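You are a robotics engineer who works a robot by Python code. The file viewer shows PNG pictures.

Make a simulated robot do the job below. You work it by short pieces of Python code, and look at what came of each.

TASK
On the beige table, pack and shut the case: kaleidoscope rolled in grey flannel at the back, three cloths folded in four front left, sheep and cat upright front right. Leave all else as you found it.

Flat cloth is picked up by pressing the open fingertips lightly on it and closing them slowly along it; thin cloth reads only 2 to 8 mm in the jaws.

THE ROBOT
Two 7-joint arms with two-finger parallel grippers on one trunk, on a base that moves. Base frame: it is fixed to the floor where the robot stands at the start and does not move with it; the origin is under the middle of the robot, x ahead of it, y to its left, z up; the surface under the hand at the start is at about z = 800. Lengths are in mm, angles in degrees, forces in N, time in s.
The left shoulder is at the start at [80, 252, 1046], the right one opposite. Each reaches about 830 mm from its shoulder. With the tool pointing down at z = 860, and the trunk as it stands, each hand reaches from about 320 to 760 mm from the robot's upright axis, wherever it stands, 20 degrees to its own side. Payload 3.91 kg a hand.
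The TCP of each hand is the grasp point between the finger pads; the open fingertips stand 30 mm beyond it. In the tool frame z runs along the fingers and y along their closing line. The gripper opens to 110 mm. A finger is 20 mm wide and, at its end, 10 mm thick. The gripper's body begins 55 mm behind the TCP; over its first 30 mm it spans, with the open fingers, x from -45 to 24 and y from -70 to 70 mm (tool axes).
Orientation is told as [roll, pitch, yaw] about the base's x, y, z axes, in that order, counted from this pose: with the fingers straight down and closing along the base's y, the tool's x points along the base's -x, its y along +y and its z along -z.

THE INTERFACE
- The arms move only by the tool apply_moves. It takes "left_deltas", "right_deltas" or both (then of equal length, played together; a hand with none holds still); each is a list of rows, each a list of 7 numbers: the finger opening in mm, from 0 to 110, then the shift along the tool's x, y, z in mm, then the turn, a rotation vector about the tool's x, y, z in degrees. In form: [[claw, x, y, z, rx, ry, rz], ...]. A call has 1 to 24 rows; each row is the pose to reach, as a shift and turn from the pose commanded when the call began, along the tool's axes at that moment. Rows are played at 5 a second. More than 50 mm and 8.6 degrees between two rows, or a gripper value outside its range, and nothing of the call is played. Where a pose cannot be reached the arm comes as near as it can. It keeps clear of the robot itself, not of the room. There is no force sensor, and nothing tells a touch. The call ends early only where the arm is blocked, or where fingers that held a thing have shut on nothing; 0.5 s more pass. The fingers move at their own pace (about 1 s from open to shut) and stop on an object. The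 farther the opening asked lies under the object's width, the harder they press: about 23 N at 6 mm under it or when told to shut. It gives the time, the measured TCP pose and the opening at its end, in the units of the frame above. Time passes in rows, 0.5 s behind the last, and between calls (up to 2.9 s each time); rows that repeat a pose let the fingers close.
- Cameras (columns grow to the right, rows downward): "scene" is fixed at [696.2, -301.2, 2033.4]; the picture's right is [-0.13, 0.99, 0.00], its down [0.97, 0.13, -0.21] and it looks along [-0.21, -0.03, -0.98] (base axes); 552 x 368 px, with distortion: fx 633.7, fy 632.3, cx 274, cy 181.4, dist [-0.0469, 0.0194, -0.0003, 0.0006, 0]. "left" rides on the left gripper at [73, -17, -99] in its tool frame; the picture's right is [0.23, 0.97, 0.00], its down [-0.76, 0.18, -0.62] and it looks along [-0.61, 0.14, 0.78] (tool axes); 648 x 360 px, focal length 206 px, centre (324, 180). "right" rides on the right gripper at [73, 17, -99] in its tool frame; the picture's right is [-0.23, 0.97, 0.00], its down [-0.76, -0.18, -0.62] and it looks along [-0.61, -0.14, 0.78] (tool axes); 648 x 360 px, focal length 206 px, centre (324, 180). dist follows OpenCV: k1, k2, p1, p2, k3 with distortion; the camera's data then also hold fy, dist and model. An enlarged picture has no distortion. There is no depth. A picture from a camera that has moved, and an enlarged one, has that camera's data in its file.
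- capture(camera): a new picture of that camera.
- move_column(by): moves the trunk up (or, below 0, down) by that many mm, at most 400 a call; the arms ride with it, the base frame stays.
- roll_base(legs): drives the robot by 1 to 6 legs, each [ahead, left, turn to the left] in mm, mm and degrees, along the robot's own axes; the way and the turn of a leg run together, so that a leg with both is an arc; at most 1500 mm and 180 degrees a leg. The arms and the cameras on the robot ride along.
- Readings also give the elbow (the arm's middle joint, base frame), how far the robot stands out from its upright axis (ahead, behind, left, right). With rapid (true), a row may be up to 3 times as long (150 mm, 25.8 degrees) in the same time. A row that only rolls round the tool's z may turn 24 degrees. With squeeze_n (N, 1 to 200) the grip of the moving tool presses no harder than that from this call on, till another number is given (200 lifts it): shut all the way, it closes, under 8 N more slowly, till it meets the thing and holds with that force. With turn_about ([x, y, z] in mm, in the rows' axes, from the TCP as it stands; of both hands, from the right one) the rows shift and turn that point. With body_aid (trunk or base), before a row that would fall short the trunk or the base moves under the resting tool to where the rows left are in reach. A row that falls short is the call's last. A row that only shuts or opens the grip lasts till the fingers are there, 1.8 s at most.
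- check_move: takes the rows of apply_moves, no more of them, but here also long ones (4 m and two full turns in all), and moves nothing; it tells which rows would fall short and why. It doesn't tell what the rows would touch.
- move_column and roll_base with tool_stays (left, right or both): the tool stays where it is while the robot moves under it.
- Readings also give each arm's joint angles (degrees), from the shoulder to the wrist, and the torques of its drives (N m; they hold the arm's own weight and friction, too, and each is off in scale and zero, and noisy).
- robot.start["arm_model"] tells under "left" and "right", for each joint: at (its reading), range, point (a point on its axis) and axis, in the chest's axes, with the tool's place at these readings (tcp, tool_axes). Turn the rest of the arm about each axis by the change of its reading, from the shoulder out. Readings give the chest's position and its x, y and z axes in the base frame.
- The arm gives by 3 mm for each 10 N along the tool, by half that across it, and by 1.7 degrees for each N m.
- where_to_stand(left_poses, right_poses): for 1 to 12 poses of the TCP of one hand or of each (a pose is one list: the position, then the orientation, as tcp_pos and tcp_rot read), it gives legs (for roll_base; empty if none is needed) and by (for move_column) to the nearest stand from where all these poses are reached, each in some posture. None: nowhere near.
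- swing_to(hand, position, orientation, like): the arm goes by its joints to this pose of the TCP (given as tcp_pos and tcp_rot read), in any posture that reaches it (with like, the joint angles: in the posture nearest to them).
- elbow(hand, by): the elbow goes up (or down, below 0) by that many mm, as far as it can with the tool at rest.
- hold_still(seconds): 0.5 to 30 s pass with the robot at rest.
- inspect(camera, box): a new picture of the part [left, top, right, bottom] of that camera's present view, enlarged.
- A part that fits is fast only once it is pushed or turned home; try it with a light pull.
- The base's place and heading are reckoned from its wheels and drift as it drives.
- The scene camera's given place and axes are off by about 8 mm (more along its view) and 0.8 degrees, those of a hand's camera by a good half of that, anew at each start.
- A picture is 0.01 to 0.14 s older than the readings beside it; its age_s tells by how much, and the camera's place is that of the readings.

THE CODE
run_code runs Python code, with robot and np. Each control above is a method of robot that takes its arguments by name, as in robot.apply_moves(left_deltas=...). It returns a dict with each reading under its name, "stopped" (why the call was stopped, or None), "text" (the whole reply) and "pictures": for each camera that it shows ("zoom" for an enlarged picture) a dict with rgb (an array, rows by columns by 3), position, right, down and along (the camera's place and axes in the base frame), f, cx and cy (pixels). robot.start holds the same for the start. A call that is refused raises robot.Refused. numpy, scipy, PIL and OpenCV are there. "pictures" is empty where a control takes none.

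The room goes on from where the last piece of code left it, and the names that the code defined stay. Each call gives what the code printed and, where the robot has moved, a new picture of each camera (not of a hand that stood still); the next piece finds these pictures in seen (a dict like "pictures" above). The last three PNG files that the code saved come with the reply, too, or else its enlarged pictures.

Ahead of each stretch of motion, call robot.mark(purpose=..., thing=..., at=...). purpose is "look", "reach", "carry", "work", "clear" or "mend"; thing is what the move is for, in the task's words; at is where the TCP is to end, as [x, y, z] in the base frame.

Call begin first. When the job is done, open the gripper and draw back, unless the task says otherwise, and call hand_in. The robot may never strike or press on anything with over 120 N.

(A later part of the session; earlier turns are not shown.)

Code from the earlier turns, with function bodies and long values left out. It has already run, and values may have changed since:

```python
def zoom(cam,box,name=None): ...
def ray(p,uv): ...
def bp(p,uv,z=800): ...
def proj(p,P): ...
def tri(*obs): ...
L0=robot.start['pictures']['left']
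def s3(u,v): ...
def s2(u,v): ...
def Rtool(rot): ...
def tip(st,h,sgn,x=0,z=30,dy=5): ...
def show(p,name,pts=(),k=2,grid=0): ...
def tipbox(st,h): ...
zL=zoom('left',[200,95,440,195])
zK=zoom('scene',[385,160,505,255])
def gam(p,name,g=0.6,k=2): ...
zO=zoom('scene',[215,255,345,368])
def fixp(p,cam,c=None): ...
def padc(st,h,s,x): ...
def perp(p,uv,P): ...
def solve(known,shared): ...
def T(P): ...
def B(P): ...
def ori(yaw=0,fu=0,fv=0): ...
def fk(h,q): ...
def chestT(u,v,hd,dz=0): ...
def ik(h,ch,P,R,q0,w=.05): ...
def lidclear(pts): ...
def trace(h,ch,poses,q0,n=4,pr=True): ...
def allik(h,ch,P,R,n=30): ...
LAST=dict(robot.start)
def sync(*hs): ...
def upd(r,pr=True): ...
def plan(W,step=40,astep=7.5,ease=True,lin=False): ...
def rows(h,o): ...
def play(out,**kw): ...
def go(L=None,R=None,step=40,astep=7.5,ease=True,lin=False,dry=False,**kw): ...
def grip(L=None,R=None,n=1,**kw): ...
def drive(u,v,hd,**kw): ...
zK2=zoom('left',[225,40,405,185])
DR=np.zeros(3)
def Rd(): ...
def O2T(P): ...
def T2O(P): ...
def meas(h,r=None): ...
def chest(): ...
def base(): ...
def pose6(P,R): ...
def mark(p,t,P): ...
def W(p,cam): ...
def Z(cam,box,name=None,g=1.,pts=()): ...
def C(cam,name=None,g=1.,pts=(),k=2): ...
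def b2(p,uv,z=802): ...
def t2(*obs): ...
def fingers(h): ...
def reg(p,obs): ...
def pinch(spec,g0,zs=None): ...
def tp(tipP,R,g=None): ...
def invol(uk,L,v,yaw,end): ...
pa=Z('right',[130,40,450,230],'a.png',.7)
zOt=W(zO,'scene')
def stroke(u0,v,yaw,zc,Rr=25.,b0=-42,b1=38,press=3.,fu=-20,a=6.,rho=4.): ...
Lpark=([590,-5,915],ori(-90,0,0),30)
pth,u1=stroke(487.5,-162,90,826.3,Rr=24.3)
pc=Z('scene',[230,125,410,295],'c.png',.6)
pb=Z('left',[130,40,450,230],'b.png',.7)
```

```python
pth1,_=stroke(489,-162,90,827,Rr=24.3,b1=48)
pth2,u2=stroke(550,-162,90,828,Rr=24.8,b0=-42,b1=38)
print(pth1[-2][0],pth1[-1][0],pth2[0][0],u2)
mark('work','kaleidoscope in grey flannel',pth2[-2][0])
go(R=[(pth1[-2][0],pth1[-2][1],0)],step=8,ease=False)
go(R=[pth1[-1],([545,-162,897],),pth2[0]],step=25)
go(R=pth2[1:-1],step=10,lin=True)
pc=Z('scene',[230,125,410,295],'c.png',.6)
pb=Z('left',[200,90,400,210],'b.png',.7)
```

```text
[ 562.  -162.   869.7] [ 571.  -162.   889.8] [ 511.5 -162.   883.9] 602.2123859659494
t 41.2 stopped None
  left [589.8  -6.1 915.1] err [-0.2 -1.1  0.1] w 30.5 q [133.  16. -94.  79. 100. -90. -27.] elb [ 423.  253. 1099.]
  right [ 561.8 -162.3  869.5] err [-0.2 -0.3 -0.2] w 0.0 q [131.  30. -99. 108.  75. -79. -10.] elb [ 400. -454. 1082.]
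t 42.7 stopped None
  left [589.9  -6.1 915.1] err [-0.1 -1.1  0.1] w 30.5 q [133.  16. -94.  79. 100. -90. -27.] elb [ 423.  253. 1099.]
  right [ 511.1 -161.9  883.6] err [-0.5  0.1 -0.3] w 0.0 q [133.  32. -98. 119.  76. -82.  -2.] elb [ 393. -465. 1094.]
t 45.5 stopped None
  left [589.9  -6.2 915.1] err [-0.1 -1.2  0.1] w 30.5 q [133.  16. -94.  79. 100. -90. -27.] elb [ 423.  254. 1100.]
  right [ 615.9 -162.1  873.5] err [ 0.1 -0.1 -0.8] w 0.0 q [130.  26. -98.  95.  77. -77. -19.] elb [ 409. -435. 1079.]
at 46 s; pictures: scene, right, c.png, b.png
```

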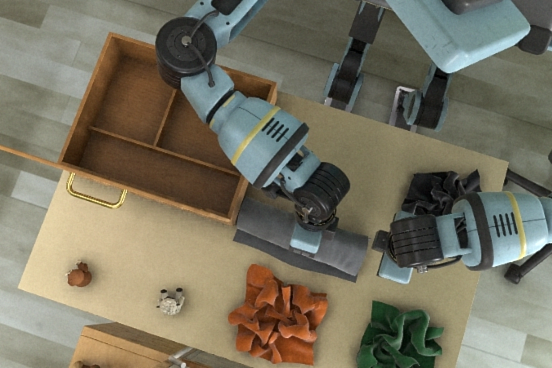

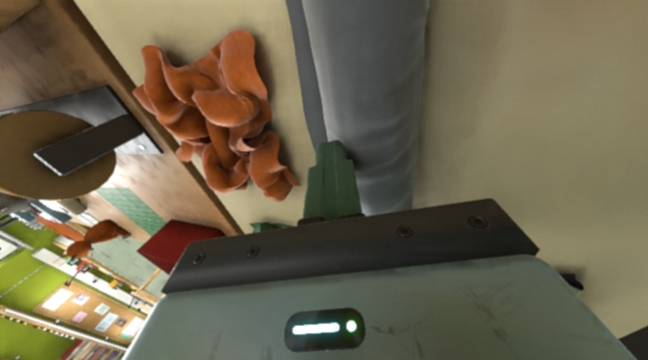

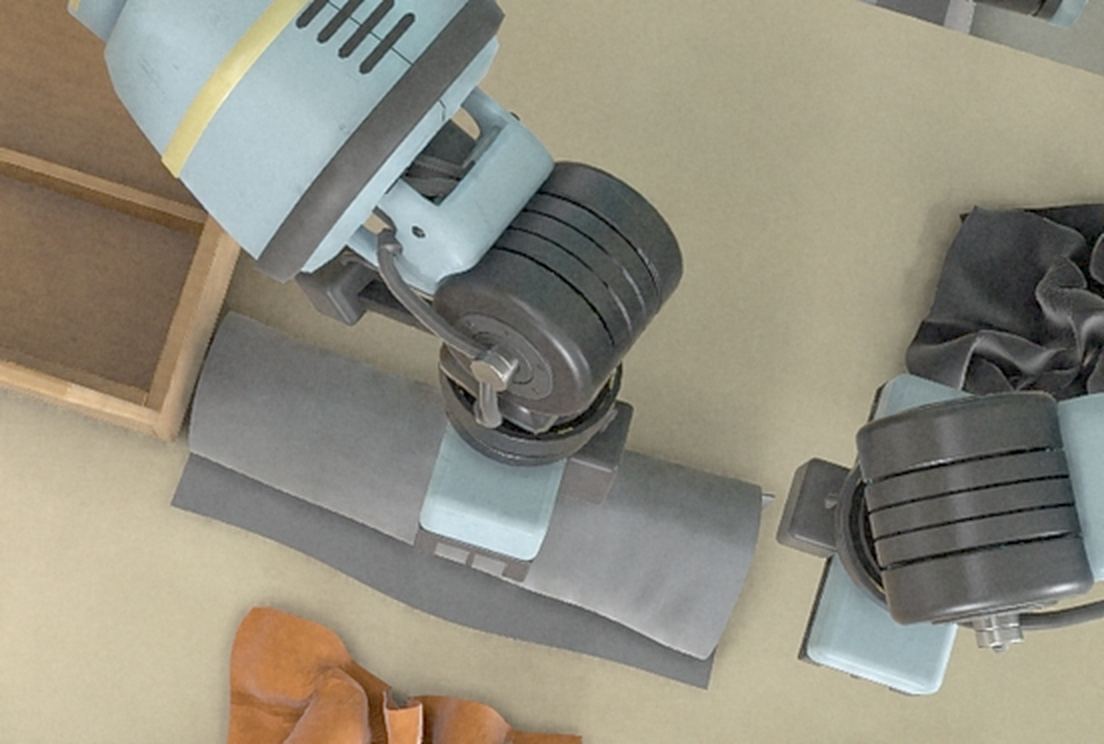

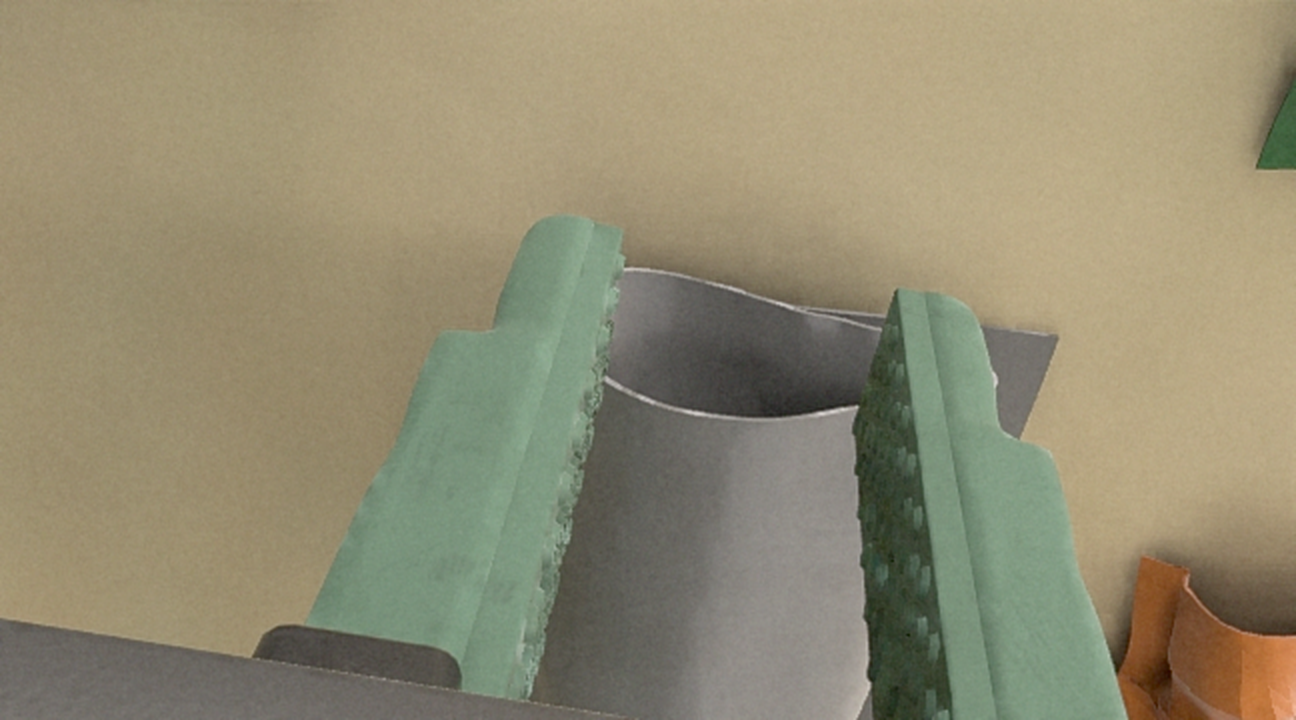

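```python
print('near',[b2(pc,uv,822) for uv in [(230,312),(330,348),(438,383),(640,455),(760,487)]])
print('far',[b2(pc,uv,826) for uv in [(188,452),(300,497),(412,544),(560,600),(712,657)]])
print('sheet end',[b2(pc,uv,802) for uv in [(171,504),(450,613),(708,689)]])
pa=C('right','a.png',.7)
```

```text
near [array([ 562.7, -291.4,  822. ]), array([ 564.3, -243.9,  822. ]), array([ 564.3, -193.5,  822. ]), array([567.1, -99. , 822. ]), array([564.2, -44.7, 822. ])]
far [array([ 628.3, -288.6,  826. ]), array([ 631.8, -235.5,  826. ]), array([ 636.1, -182.5,  826. ]), array([ 639.2, -113.8,  826. ]), array([642.1, -43.8, 826. ])]
sheet end [array([ 650.5, -290.6,  802. ]), array([ 657.8, -157.3,  802. ]), array([654.1, -39. , 802. ])]
at 46 s; pictures: a.png
```

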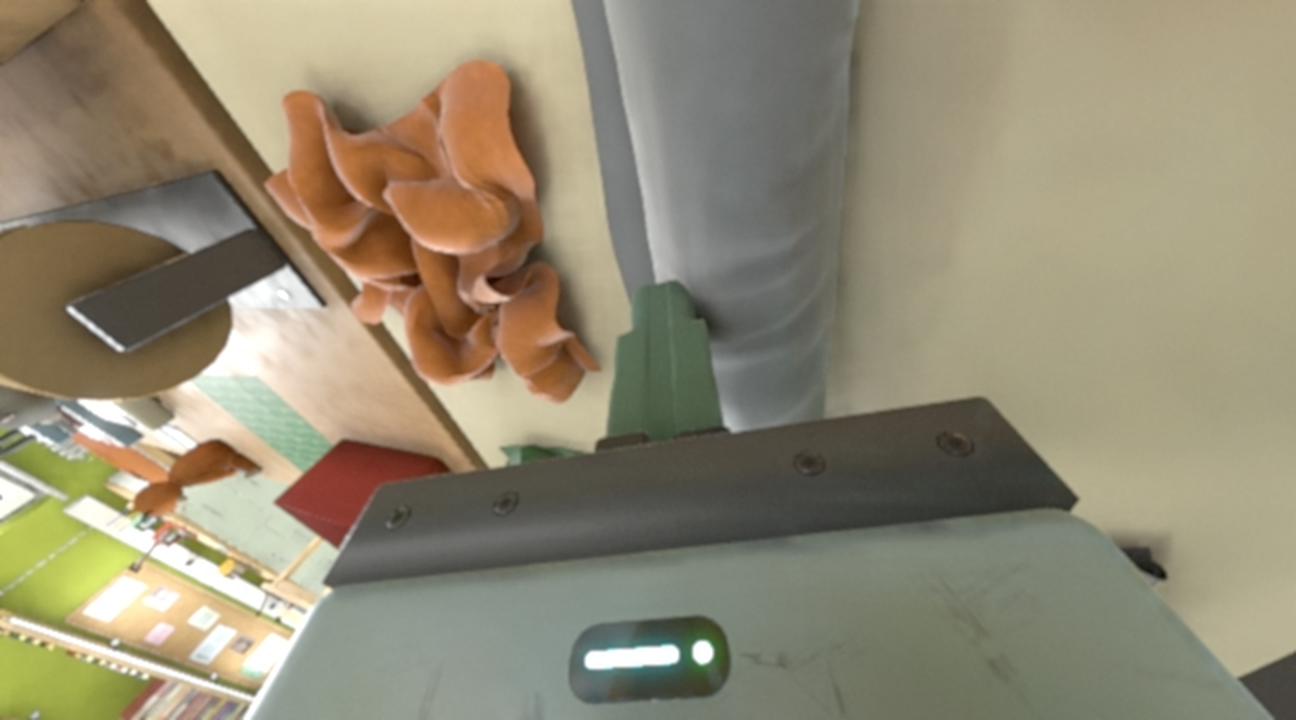

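```python
pth3,u3=stroke(598,-162,90,828,Rr=25,b0=-42,b1=30); print(u3)
mark('work','kaleidoscope in grey flannel',pth3[-2][0])
go(R=[pth2[-1],([594,-162,899],),pth3[0]],step=25)
go(R=pth3[1:-1],step=10,lin=True)
pc=Z('scene',[210,150,390,320],'c.png',.6)
pb=Z('left',[220,90,420,210],'b.png',.7)
```

```text
646.4424747816416
t 46.9 stopped None
  left [589.9  -6.1 915.1] err [-0.1 -1.1  0.1] w 30.5 q [133.  16. -94.  79. 100. -90. -27.] elb [ 423.  253. 1099.]
  right [ 558.6 -161.8  883.9] err [-0.9  0.2 -0.2] w 0.0 q [132.  30. -98. 108.  77. -80. -10.] elb [ 399. -455. 1090.]
t 49.7 stopped None
  left [589.8  -6.1 915. ] err [-0.2 -1.1  0. ] w 30.5 q [133.  16. -94.  79. 100. -90. -27.] elb [ 423.  253. 1099.]
  right [ 657.5 -162.4  879.5] err [ 0.6 -0.4  2.8] w 0.0 q [130.  23. -97.  84.  79. -76. -27.] elb [ 417. -415. 1077.]
at 50 s; pictures: scene, right, c.png, b.png
```

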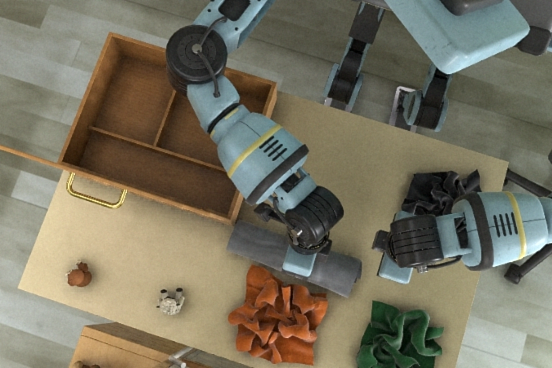

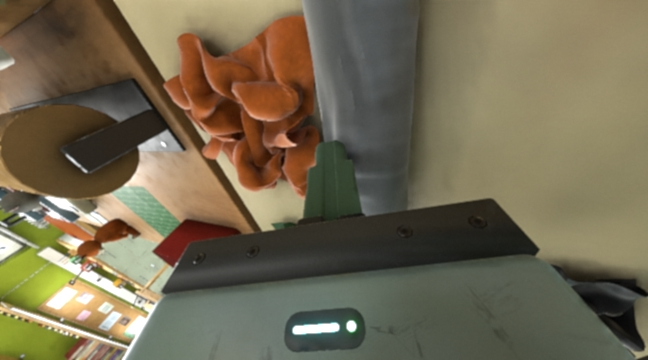

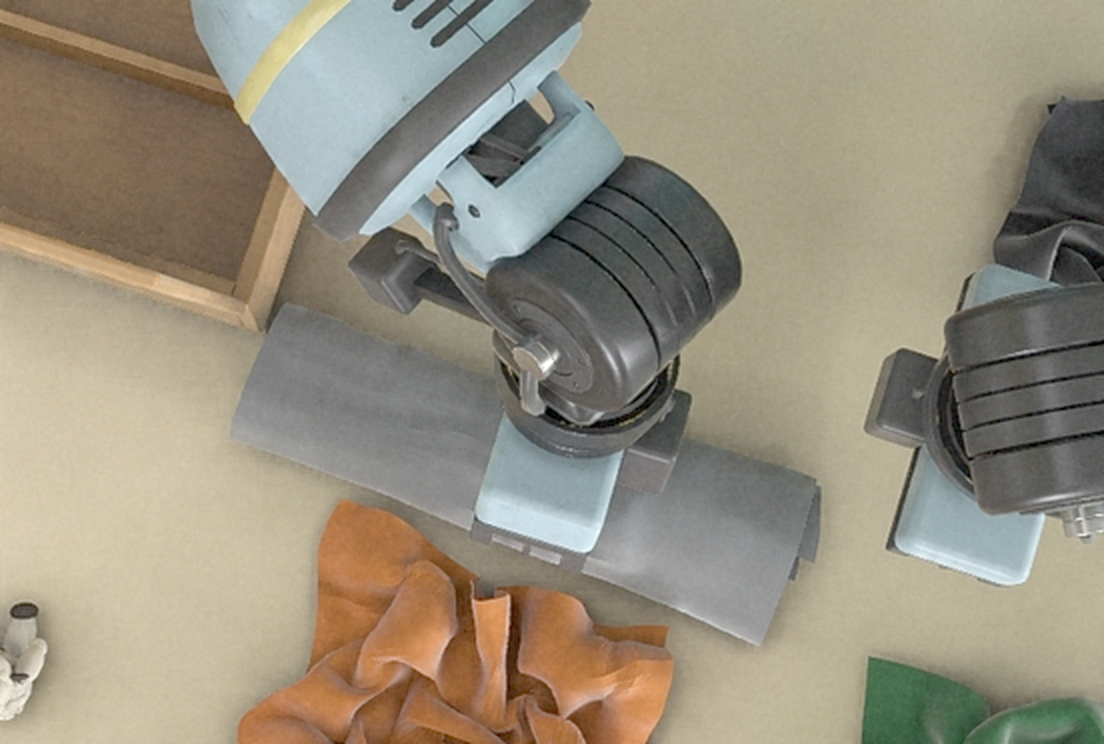

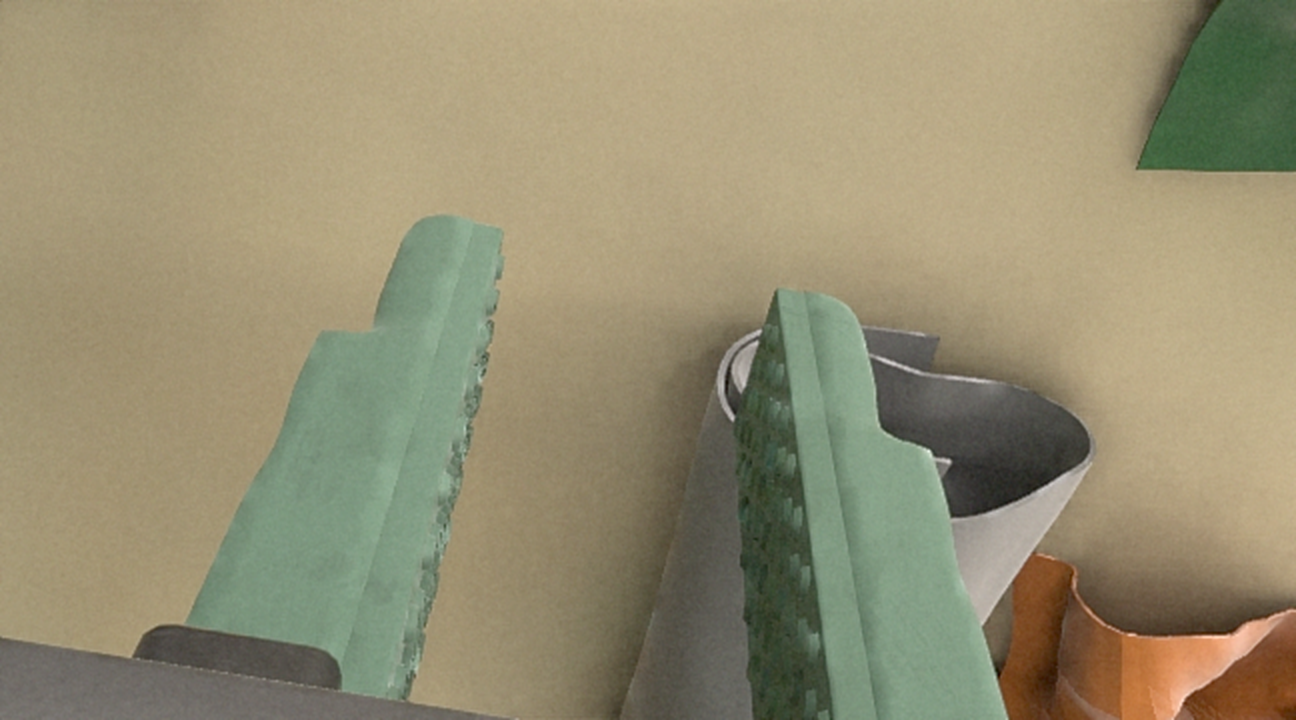

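```python
print('near',[b2(pc,uv,822) for uv in [(286,304),(400,343),(497,375),(690,442),(815,478)]])
print('far',[b2(pc,uv,826) for uv in [(231,435),(350,482),(470,528),(600,578),(762,645)]])
print('orange',[b2(pc,uv,822) for uv in [(345,499),(400,517),(472,580),(505,593),(560,592),(667,627)]])
def intool(p,h,uv,x=10):
    P,R=meas(h); o,d=ray(p,s2(*uv)); o=R.T@(o-P); d=R.T@d; return o+d*(x-o[0])/d[0]
print([intool(pb,'left',uv) for uv in [(500,228),(440,215),(402,245),(375,330),(320,332),(270,460),(190,622)]])
print('case',[b2(pc,uv,900) for uv in [(234,295),(258,330),(0,228),(0,250),(277,170),(305,205)]],b2(pc,(228,95),847),b2(pc,(222,108),847))
```

```text
near [array([ 610.3, -290. ,  822. ]), array([ 611.1, -236.6,  822. ]), array([ 611.2, -191.6,  822. ]), array([ 612.9, -102.1,  822. ]), array([610.9, -45.6, 822. ])]
far [array([ 672.8, -294. ,  826. ]), array([ 676., -238.,  826.]), array([ 678.7, -182.2,  826. ]), array([ 681.6, -122.1,  826. ]), array([687. , -47.2, 826. ])]
orange [array([ 683.5, -238. ,  822. ]), array([ 683.4, -212.7,  822. ]), array([ 699.5, -174.5,  822. ]), array([ 700.3, -159.1,  822. ]), array([ 692.5, -136.6,  822. ]), array([692.3, -88. , 822. ])]
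[array([ 10. , -15.2,  28.6]), array([ 10. , -21.8,  28.7]), array([ 10. , -24.4,  19.9]), array([ 10. , -23.7,   2.2]), array([ 10. , -28.2,  -0. ]), array([ 10. , -27.5, -20. ]), array([ 10. , -27.8, -38.9])]
case [array([ 621.9, -304.2,  900. ]), array([ 632.6, -290. ,  900. ]), array([ 625.7, -406. ,  900. ]), array([ 634.4, -402.8,  900. ]), array([ 566.5, -304.2,  900. ]), array([ 576.9, -288.3,  900. ])] [ 533.2 -341.6  847. ] [ 539.6 -342.3  847. ]
at 50 s; pictures: none, as the robot has not moved
```

```python
Rg=ori(90,-10); Pg=np.array([645,-166,828.])-17*Rg[:,2]
mark('reach','kaleidoscope in grey flannel',Pg)
go(R=[([662,-162,896],None,0),([648,-164,902],ori(90,-14),78),(Pg-45*Rg[:,2],Rg,78)],step=12)
go(R=[(Pg,Rg,78)],step=18)
grip(R=30)
pc=Z('scene',[210,150,390,320],'c.png',.6)
pb=Z('left',[220,90,420,210],'b.png',.7)
```

```text
t 51.2 stopped None
  left [589.9  -6.3 914.9] err [-0.1 -1.3 -0.1] w 30.5 q [133.  16. -94.  79.  99. -90. -27.] elb [ 423.  253. 1100.]
  right [ 634.  -166.2  888.6] err [-0.2 -0.2 -0.5] w 78.0 q [130.  22. -96.  82.  88. -83. -30.] elb [ 416. -413. 1084.]
t 52.4 stopped None
  left [590.   -6.1 915. ] err [-0.  -1.1  0. ] w 30.5 q [133.  16. -94.  79.  99. -90. -27.] elb [ 423.  253. 1100.]
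  right [ 641.6 -165.6  844.2] err [-0.4  0.4 -0.5] w 78.0 q [126.  22. -97.  79.  85. -79. -31.] elb [ 419. -407. 1058.]
t 53.7 stopped None
  left [589.9  -6.1 915. ] err [-0.1 -1.1  0. ] w 30.5 q [133.  16. -94.  79.  99. -90. -27.] elb [ 423.  253. 1100.]
  right [ 641.5 -165.8  844.6] err [-0.6  0.2 -0.1] w 47.8 q [126.  22. -97.  80.  85. -79. -31.] elb [ 419. -408. 1059.]
at 54 s; pictures: scene, right, c.png, b.png
```

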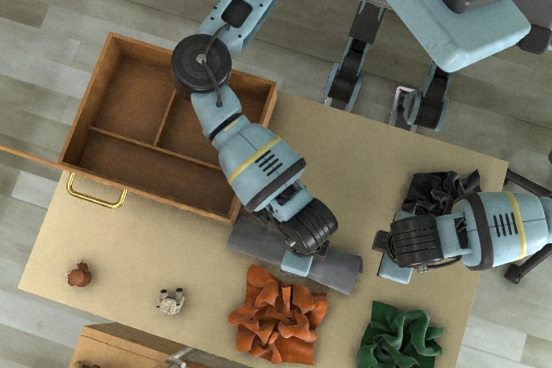

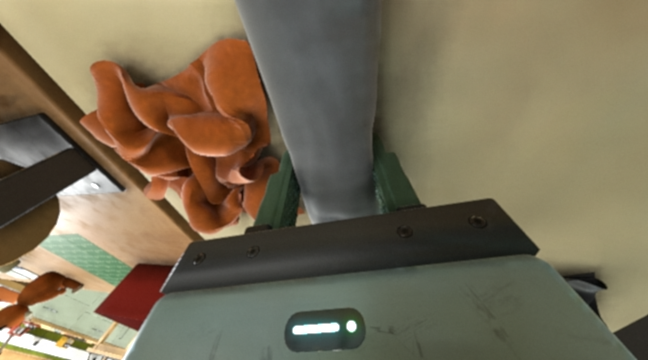

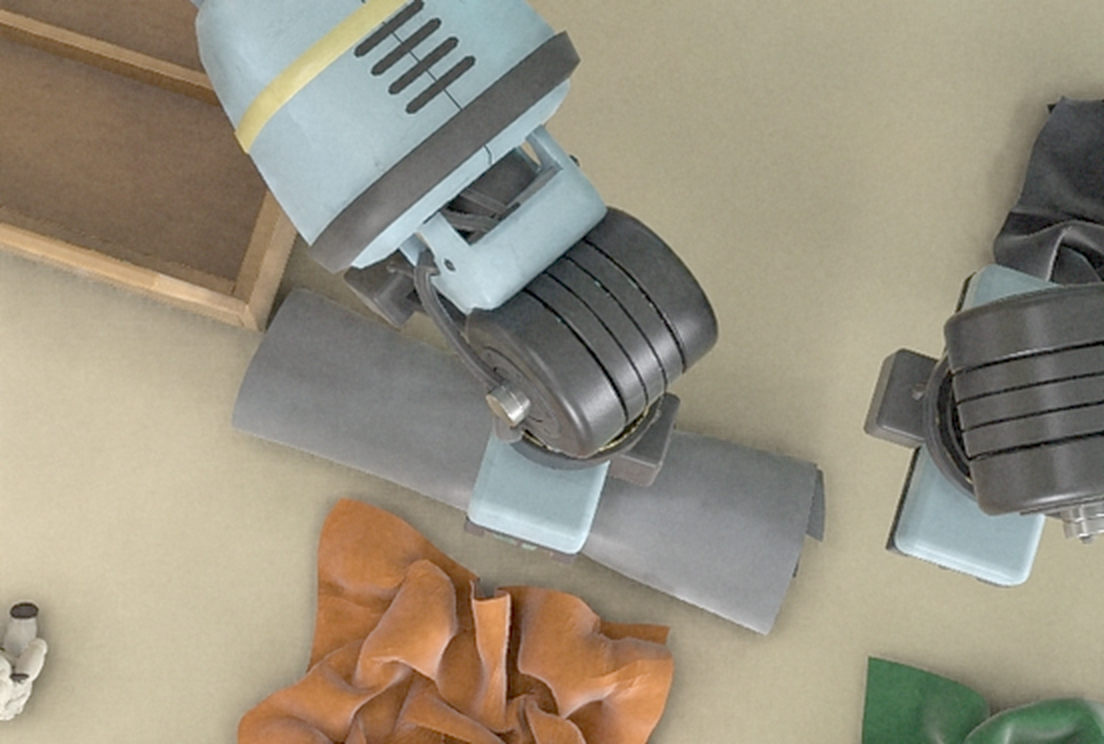

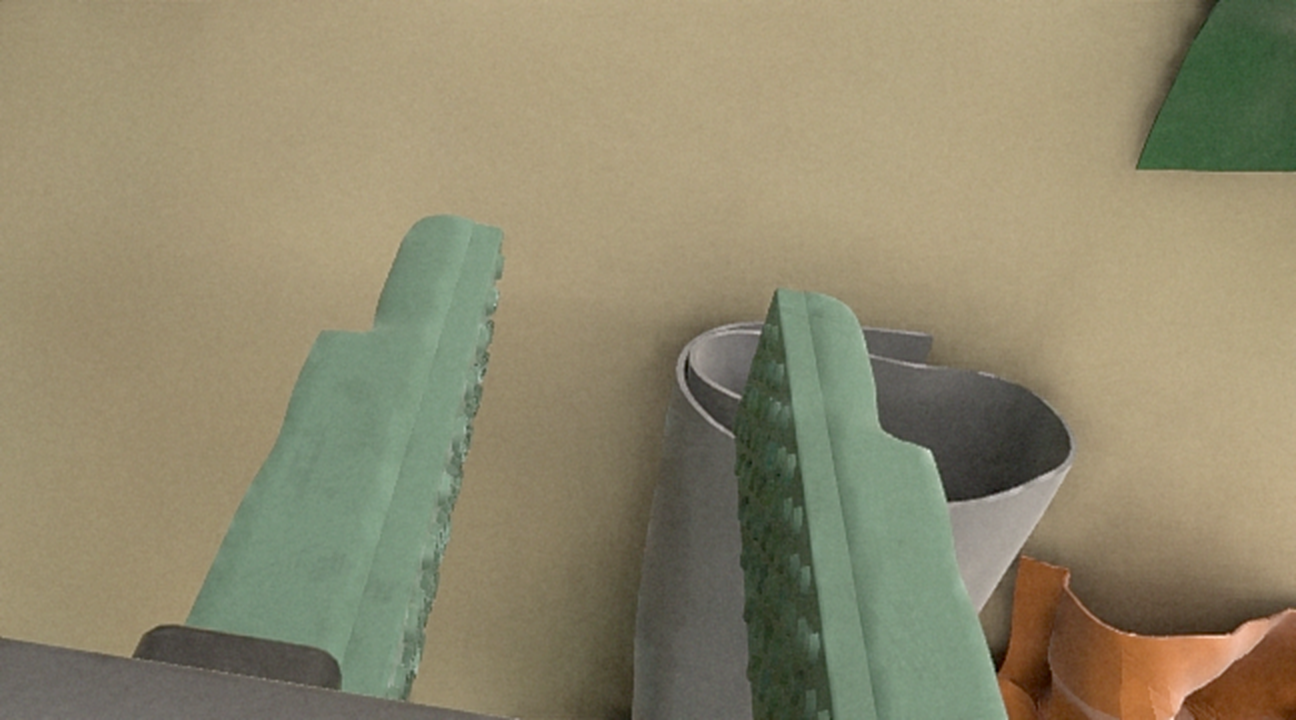

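```python
mark('carry','kaleidoscope in grey flannel',[575,-466,856])
go(R=[([632,-162,868],),([560,-162,900],)],step=22)
pb=C('left','b.png',.7)
pc=Z('scene',[210,130,410,300],'c.png',.6)
```

```text
t 55.3 stopped None
  left [589.9  -6.1 915. ] err [-0.1 -1.1  0. ] w 30.5 q [133.  16. -94.  79. 100. -90. -27.] elb [ 423.  253. 1100.]
  right [ 559.5 -161.8  900.2] err [-0.5  0.2  0.2] w 47.8 q [132.  28. -94. 101.  88. -85. -17.] elb [ 404. -444. 1092.]
at 56 s; pictures: scene, right, b.png, c.png
```

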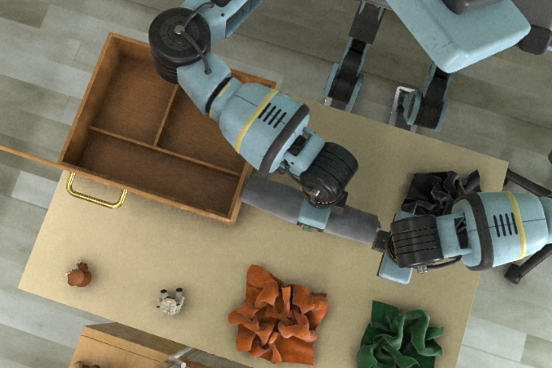

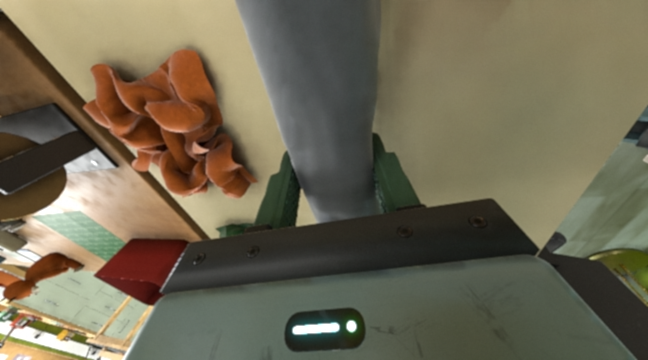

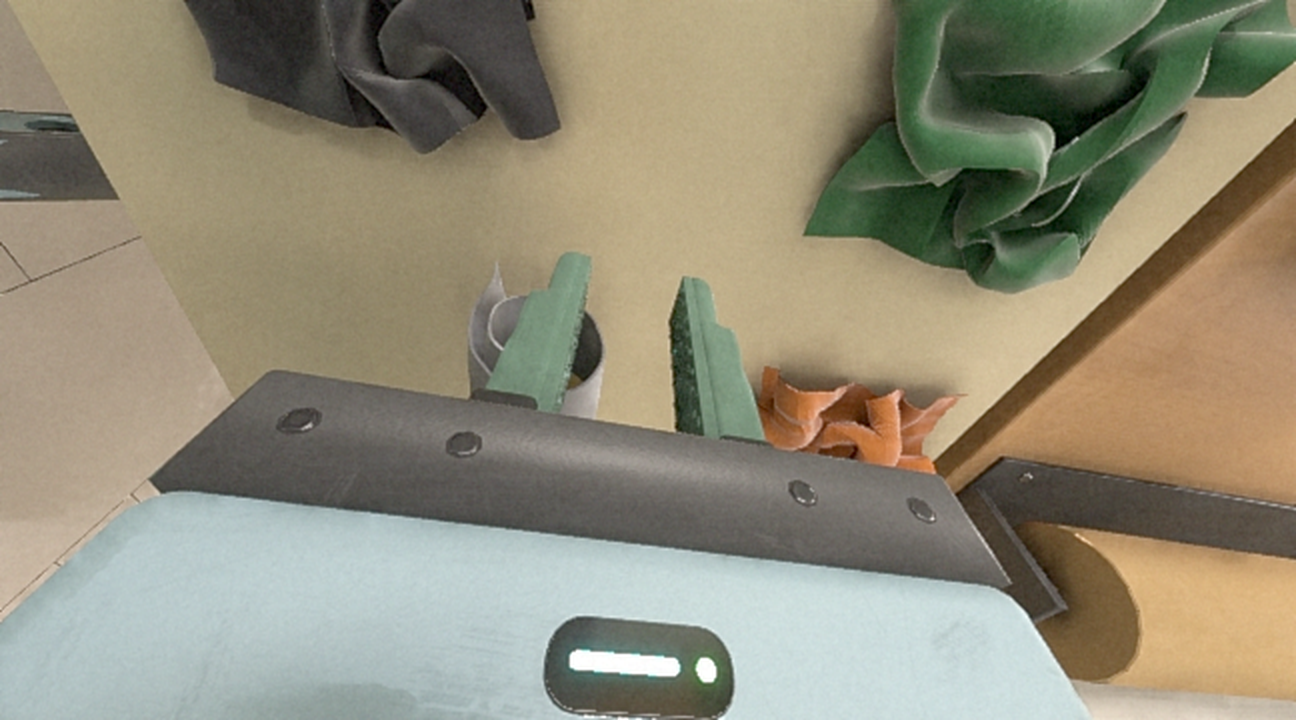

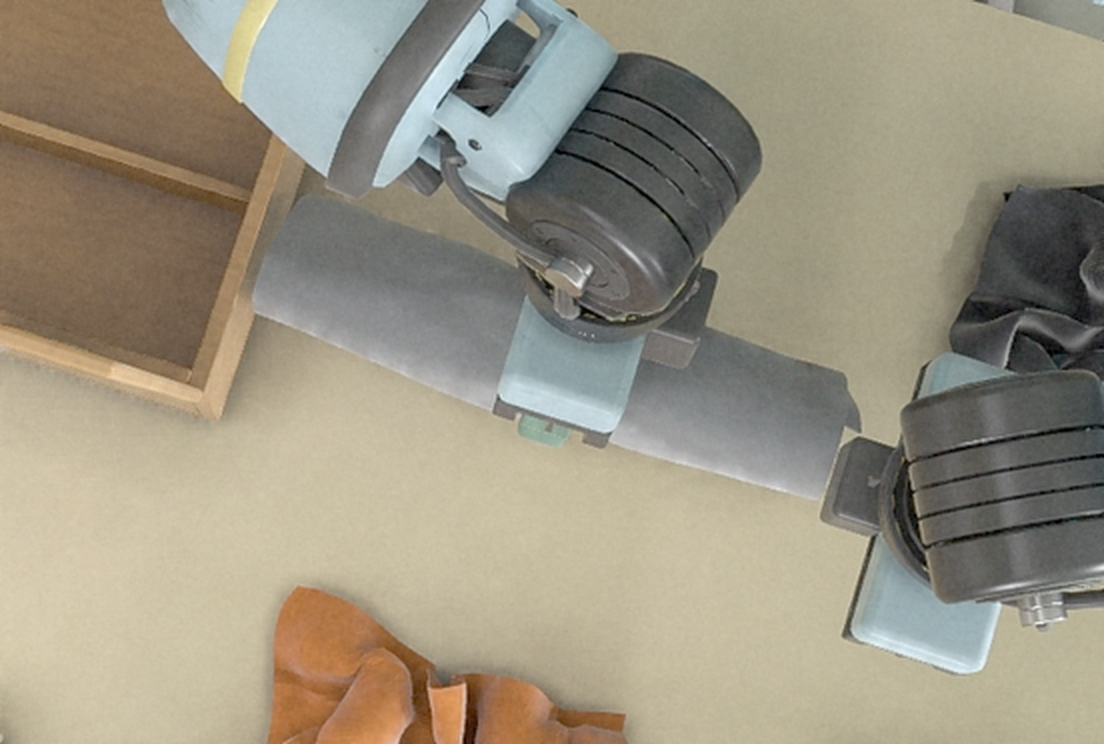

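```python
o,d=ray(pb,s2(497,262)); print('tail tip',tri((pb,s2(497,262)),(pc,s2(861,432))))
zKt=W(zK,'scene')
DRs=DR.copy(); DR[:]=0; zK2t=W(zK2,'left'); L0t=W(L0,'left'); zLt=W(zL,'left'); DR[:]=DRs
print('NL',t2((zK2t,(428,51)),(L0t,(760,115))))
print('A',t2((zKt,(332,96)),(zK2t,(345,455)),(L0t,(578,98))))
print('B',t2((zKt,(222,626)),(zK2t,(668,668))))
print('C',t2((zKt,(440,604)),(zLt,(556,340))))
zK3=Z('left',[70,0,300,100],'a.png',.5)
zK4=Z('scene',[392,160,498,235],'b.png',.5)
q=dict(L0t); show({**L0t,'rgb':(255*(L0t['rgb']/255.)**.5).astype(np.uint8)[30:165,240:410]},'c.png',k=7)
```

```text
tail tip (array([539.9, -26.6, 848.3]), [6.8, 6.8])
NL (array([370.2, 123.6, 819.9]), [1.6, 1.6])
A (array([411. ,  12. , 811.6]), [1.2, 1.5, 2.5])
B (array([545.1,  21.9, 806.5]), [3.7, 3.7])
C (array([528.1,  72.3, 820.5]), [0.5, 0.5])
at 56 s; pictures: a.png, b.png, c.png
```

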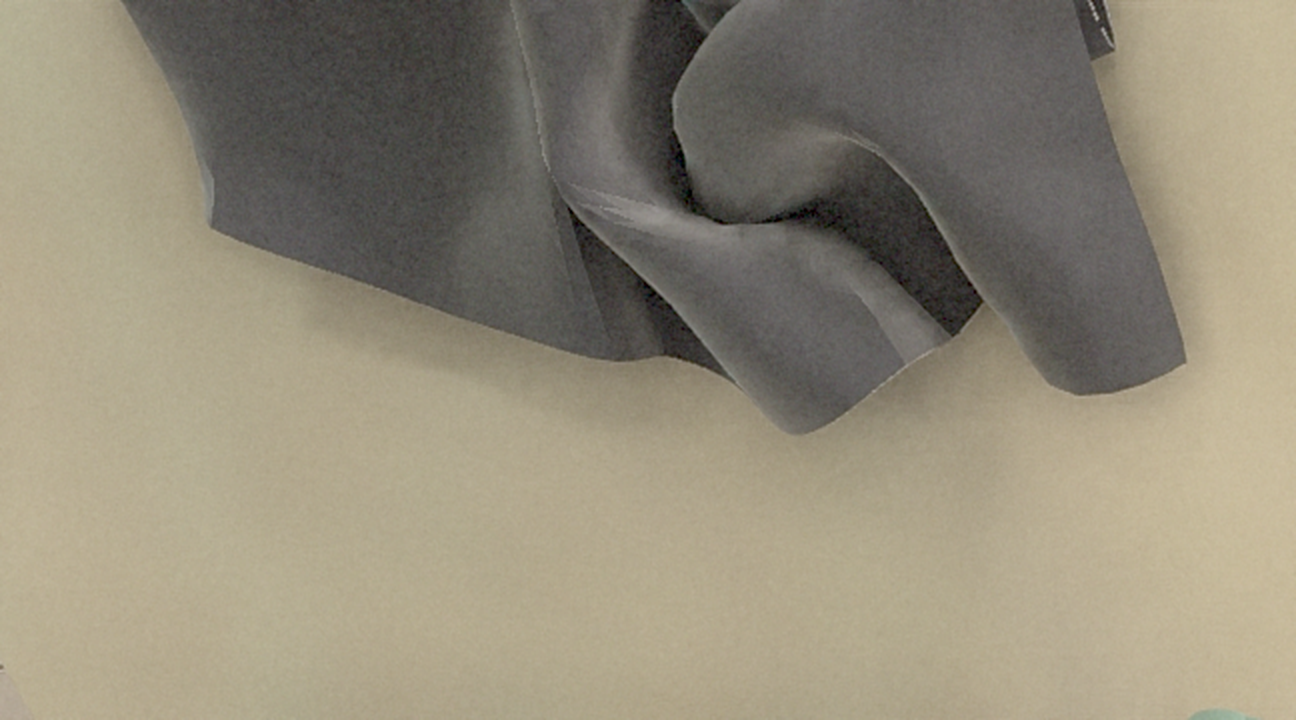

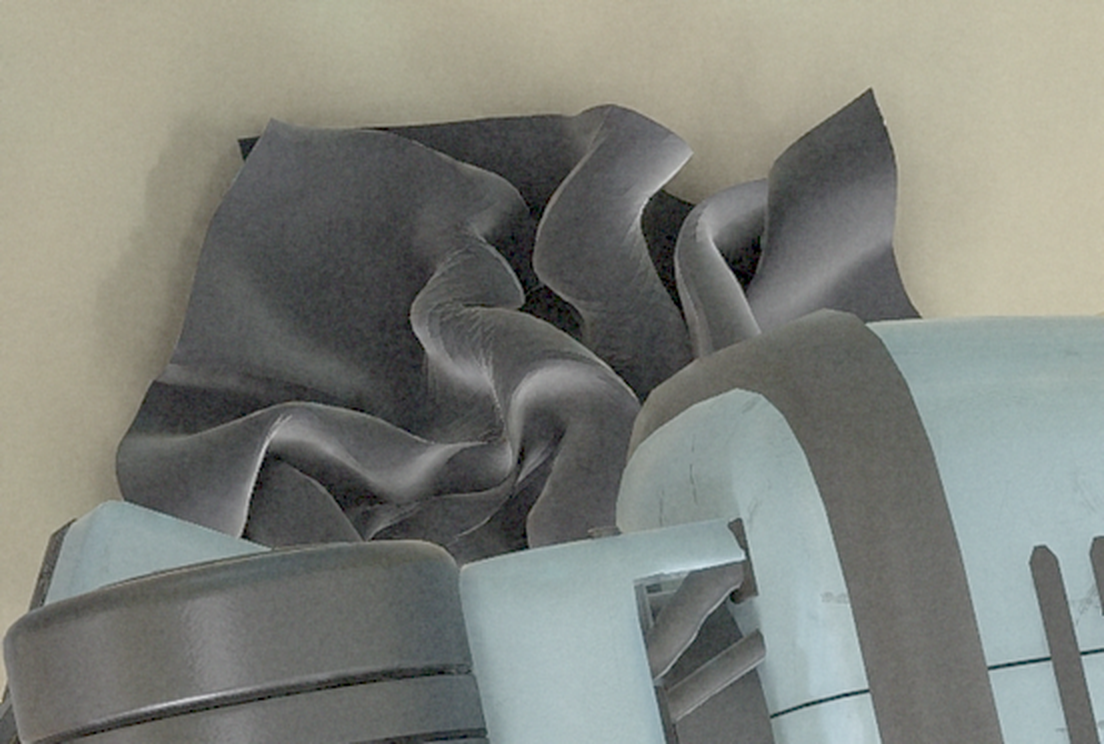

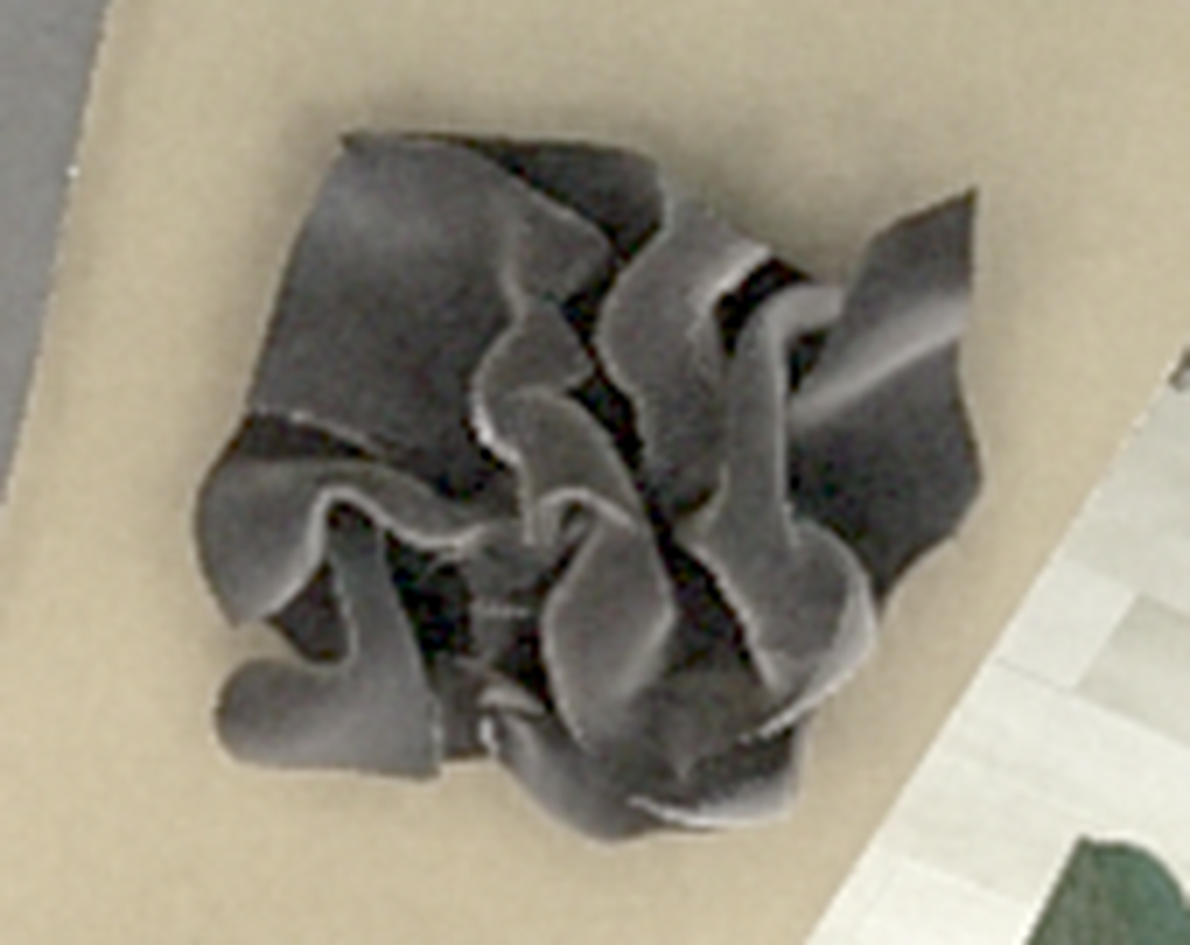

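```python
Lp=([590,150,1000],ori(-90),30)
trace('left',chest(),[([590,60,975],ori(-90)),Lp[:2]],LAST['left_joint angles'])
pathR=[([545,-165,965],Rg),([545,-230,992],Rg),([556,-400,988],Rg),([574,-463,950],Rg),([582,-464,905],Rg)]
trace('right',chest(),[p for p in pathR],LAST['right_joint angles'])
pathL=[([590,60,975],),Lp,Lp,Lp,Lp]
go(L=pathL,R=pathR,dry=True);
```

```text
left [590  60 975] err 0.0 [138.  25. -92.  82. 103. -96. -32.] elb [ 403.  303. 1127.] lid 361
left [ 590  150 1000] err 0.0 [ 140.   36.  -92.   85.  103. -100.  -40.] elb [ 373.  362. 1131.] lid 450
right [ 545 -165  965] err 0.0 [138.  29. -90. 102.  94. -91. -17.] elb [ 395. -449. 1124.] lid 178
right [ 545 -230  992] err 0.0 [140.  39. -89. 104.  97. -94. -24.] elb [ 366. -497. 1129.] lid 150
right [ 556 -400  988] err 0.0 [139.  59. -90. 102.  94. -95. -47.] elb [ 287. -585. 1103.] lid 123
right [ 574 -463  950] err 0.0 [136.  64. -92.  96.  91. -91. -58.] elb [ 269. -599. 1085.] lid 101
right [ 582 -464  905] err 0.0 [131.  64. -93.  95.  89. -85. -58.] elb [ 272. -599. 1071.] lid 88
14 rows; every row is in reach
at 56 s; pictures: scene
```

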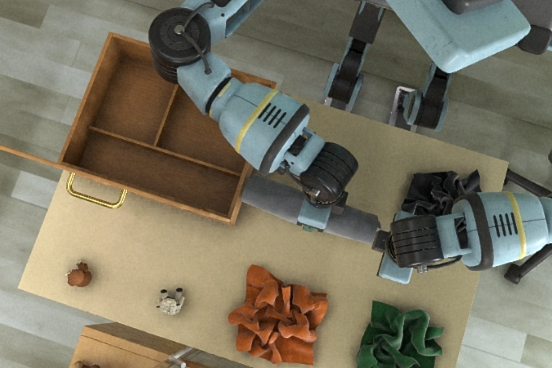

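```python
Lp=([600,140,1020],ori(-90),30)
pathR=[([545,-165,965],Rg),([545,-230,992],Rg),([556,-400,988],Rg),([572,-463,950],Rg),([579,-464,903],Rg)]
pathL=[([594,60,980],),Lp,Lp,Lp,Lp]
go(L=pathL,R=pathR,step=38)
pc=Z('scene',[40,70,280,240],'c.png',.7)
pa=C('right','a.png',.7)
```

```text
t 59.7 stopped None
  left [ 599.6  138.5 1020.3] err [-0.4 -1.5  0.3] w 30.5 q [ 142.   32.  -91.   80.  104. -102.  -42.] elb [ 381.  344. 1140.]
  right [ 577.6 -464.3  903. ] err [-1.4 -0.3 -0. ] w 47.8 q [132.  64. -94.  96.  89. -85. -58.] elb [ 269. -600. 1069.]
at 60 s; pictures: scene, right, left, c.png, a.png
```

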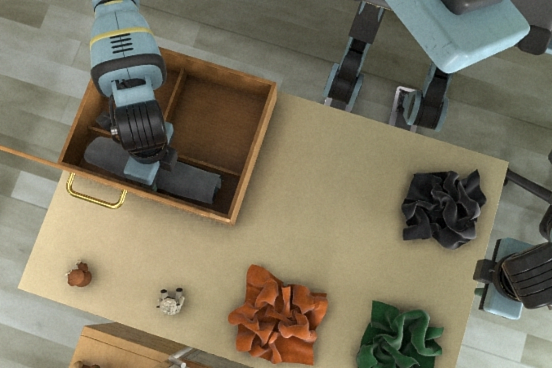

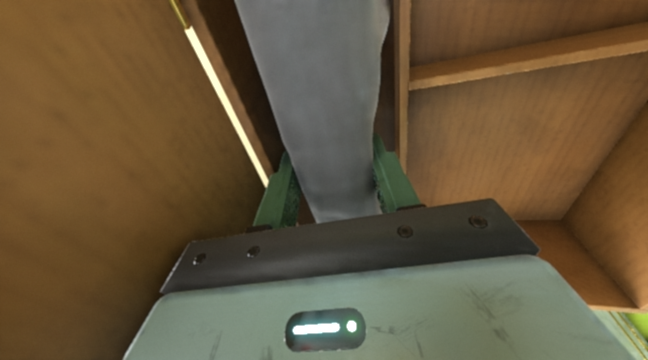

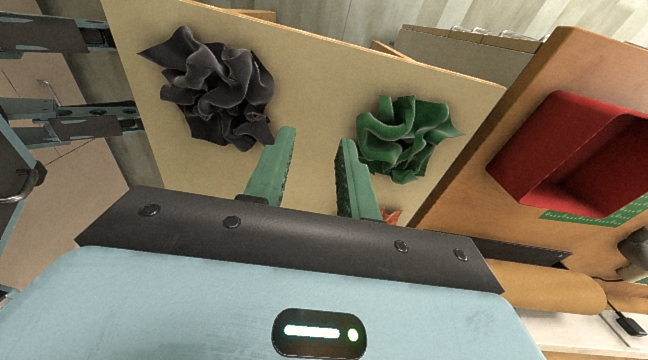

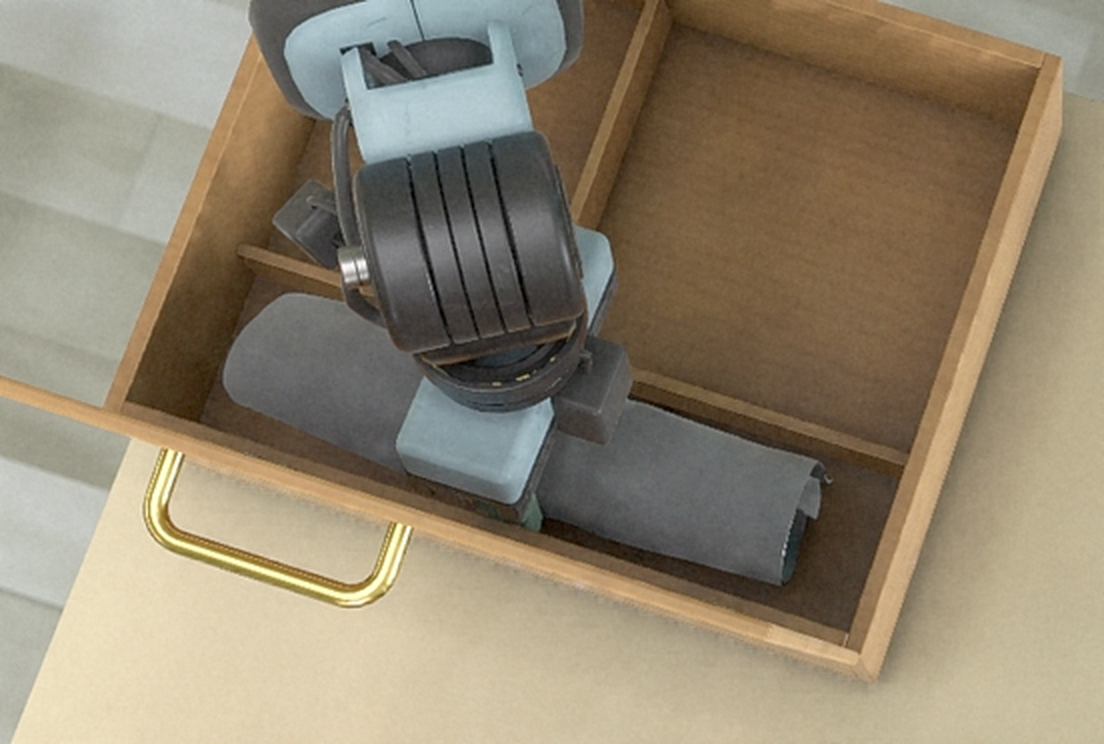

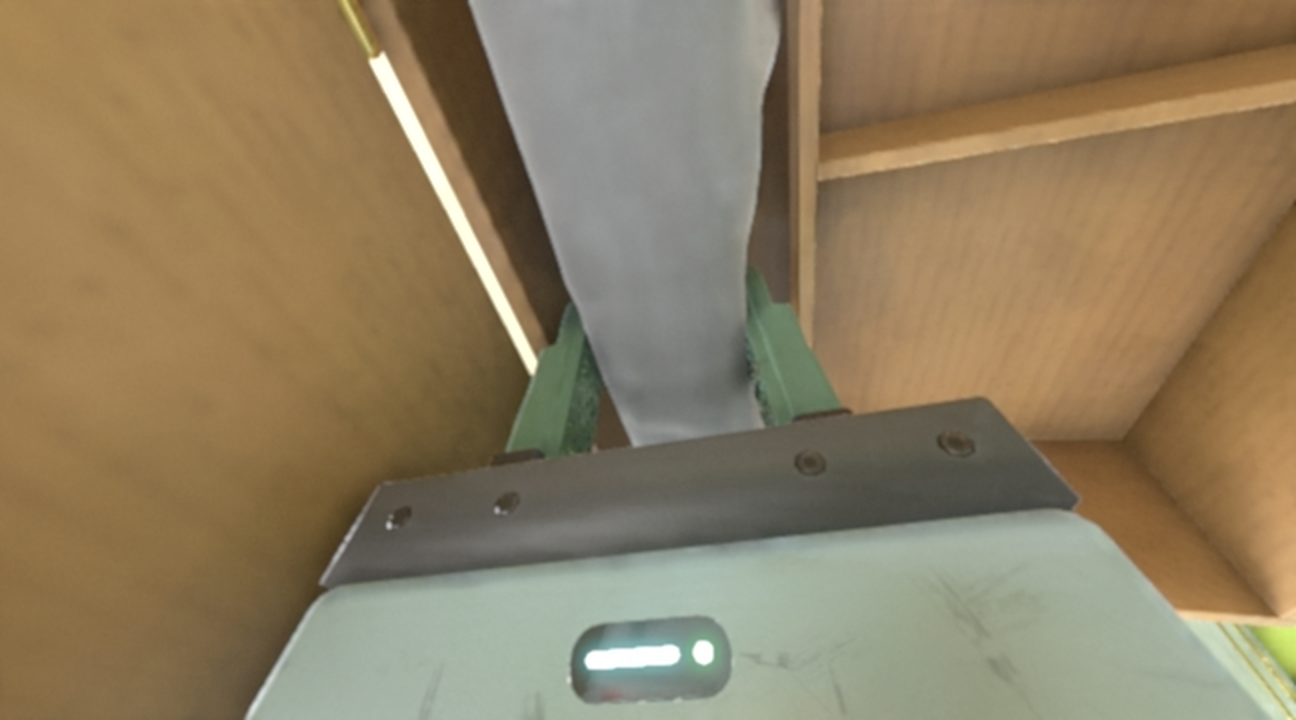

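```python
print('divider far edge',b2(pa,(789,150),847),'near edge',b2(pa,(817,170),847),'wall inner top',b2(pa,(392,10),900),b2(pa,(535,310),900),'gap',b2(pa,(378,60),900),b2(pa,(530,365),900))
print('cross divider',b2(pa,(819,165),847),b2(pa,(819,180),847),'tail',b2(pc,(828,478),835))
```

```text
divider far edge [ 536.  -502.3  847. ] near edge [ 527.2 -494.4  847. ] wall inner top [ 617.5 -557.   900. ] [ 616.2 -483.1  900. ] gap [ 626.4 -550.4  900. ] [ 627.7 -461.3  900. ]
cross divider [ 526.6 -495.9  847. ] [ 526.5 -491.1  847. ] tail [ 546.9 -344.3  835. ]
at 60 s; pictures: none, as the robot has not moved
```

```python
mark('carry','kaleidoscope in grey flannel',[574.5,-464,854])
go(R=[([579,-464,880],),([575,-464,854],)],step=13)
mark('clear','kaleidoscope in grey flannel',[540,-440,950])
grip(R=56)
go(R=[([569,-464,888],),([556,-460,935],)],step=22)
pc=Z('scene',[40,70,280,240],'c.png',.7)
pa=C('right','a.png',.7)
```

```text
t 61.5 stopped None
  left [ 600.7  138.9 1020.2] err [ 0.7 -1.1  0.2] w 30.5 q [ 142.   32.  -91.   79.  104. -102.  -42.] elb [ 381.  344. 1140.]
  right [ 574.5 -464.1  853.3] err [-0.5 -0.1 -0.7] w 47.8 q [126.  65. -95.  98.  85. -79. -57.] elb [ 266. -602. 1052.]
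t 62.0 stopped None
  left [ 600.7  139.1 1020.1] err [ 0.7 -0.9  0.1] w 30.5 q [ 142.   32.  -91.   79.  104. -102.  -42.] elb [ 381.  344. 1140.]
  right [ 574.9 -463.8  853.9] err [-0.1  0.2 -0.1] w 54.3 q [126.  65. -95.  98.  86. -79. -57.] elb [ 266. -602. 1052.]
t 63.5 stopped None
  left [ 600.7  138.9 1020.1] err [ 0.7 -1.1  0.1] w 30.5 q [ 142.   32.  -91.   79.  104. -102.  -42.] elb [ 381.  344. 1140.]
  right [ 555.8 -460.3  933.8] err [-0.2 -0.3 -1.2] w 55.9 q [134.  67. -91. 101.  91. -90. -56.] elb [ 255. -608. 1075.]
at 63 s; pictures: scene, right, c.png, a.png
```

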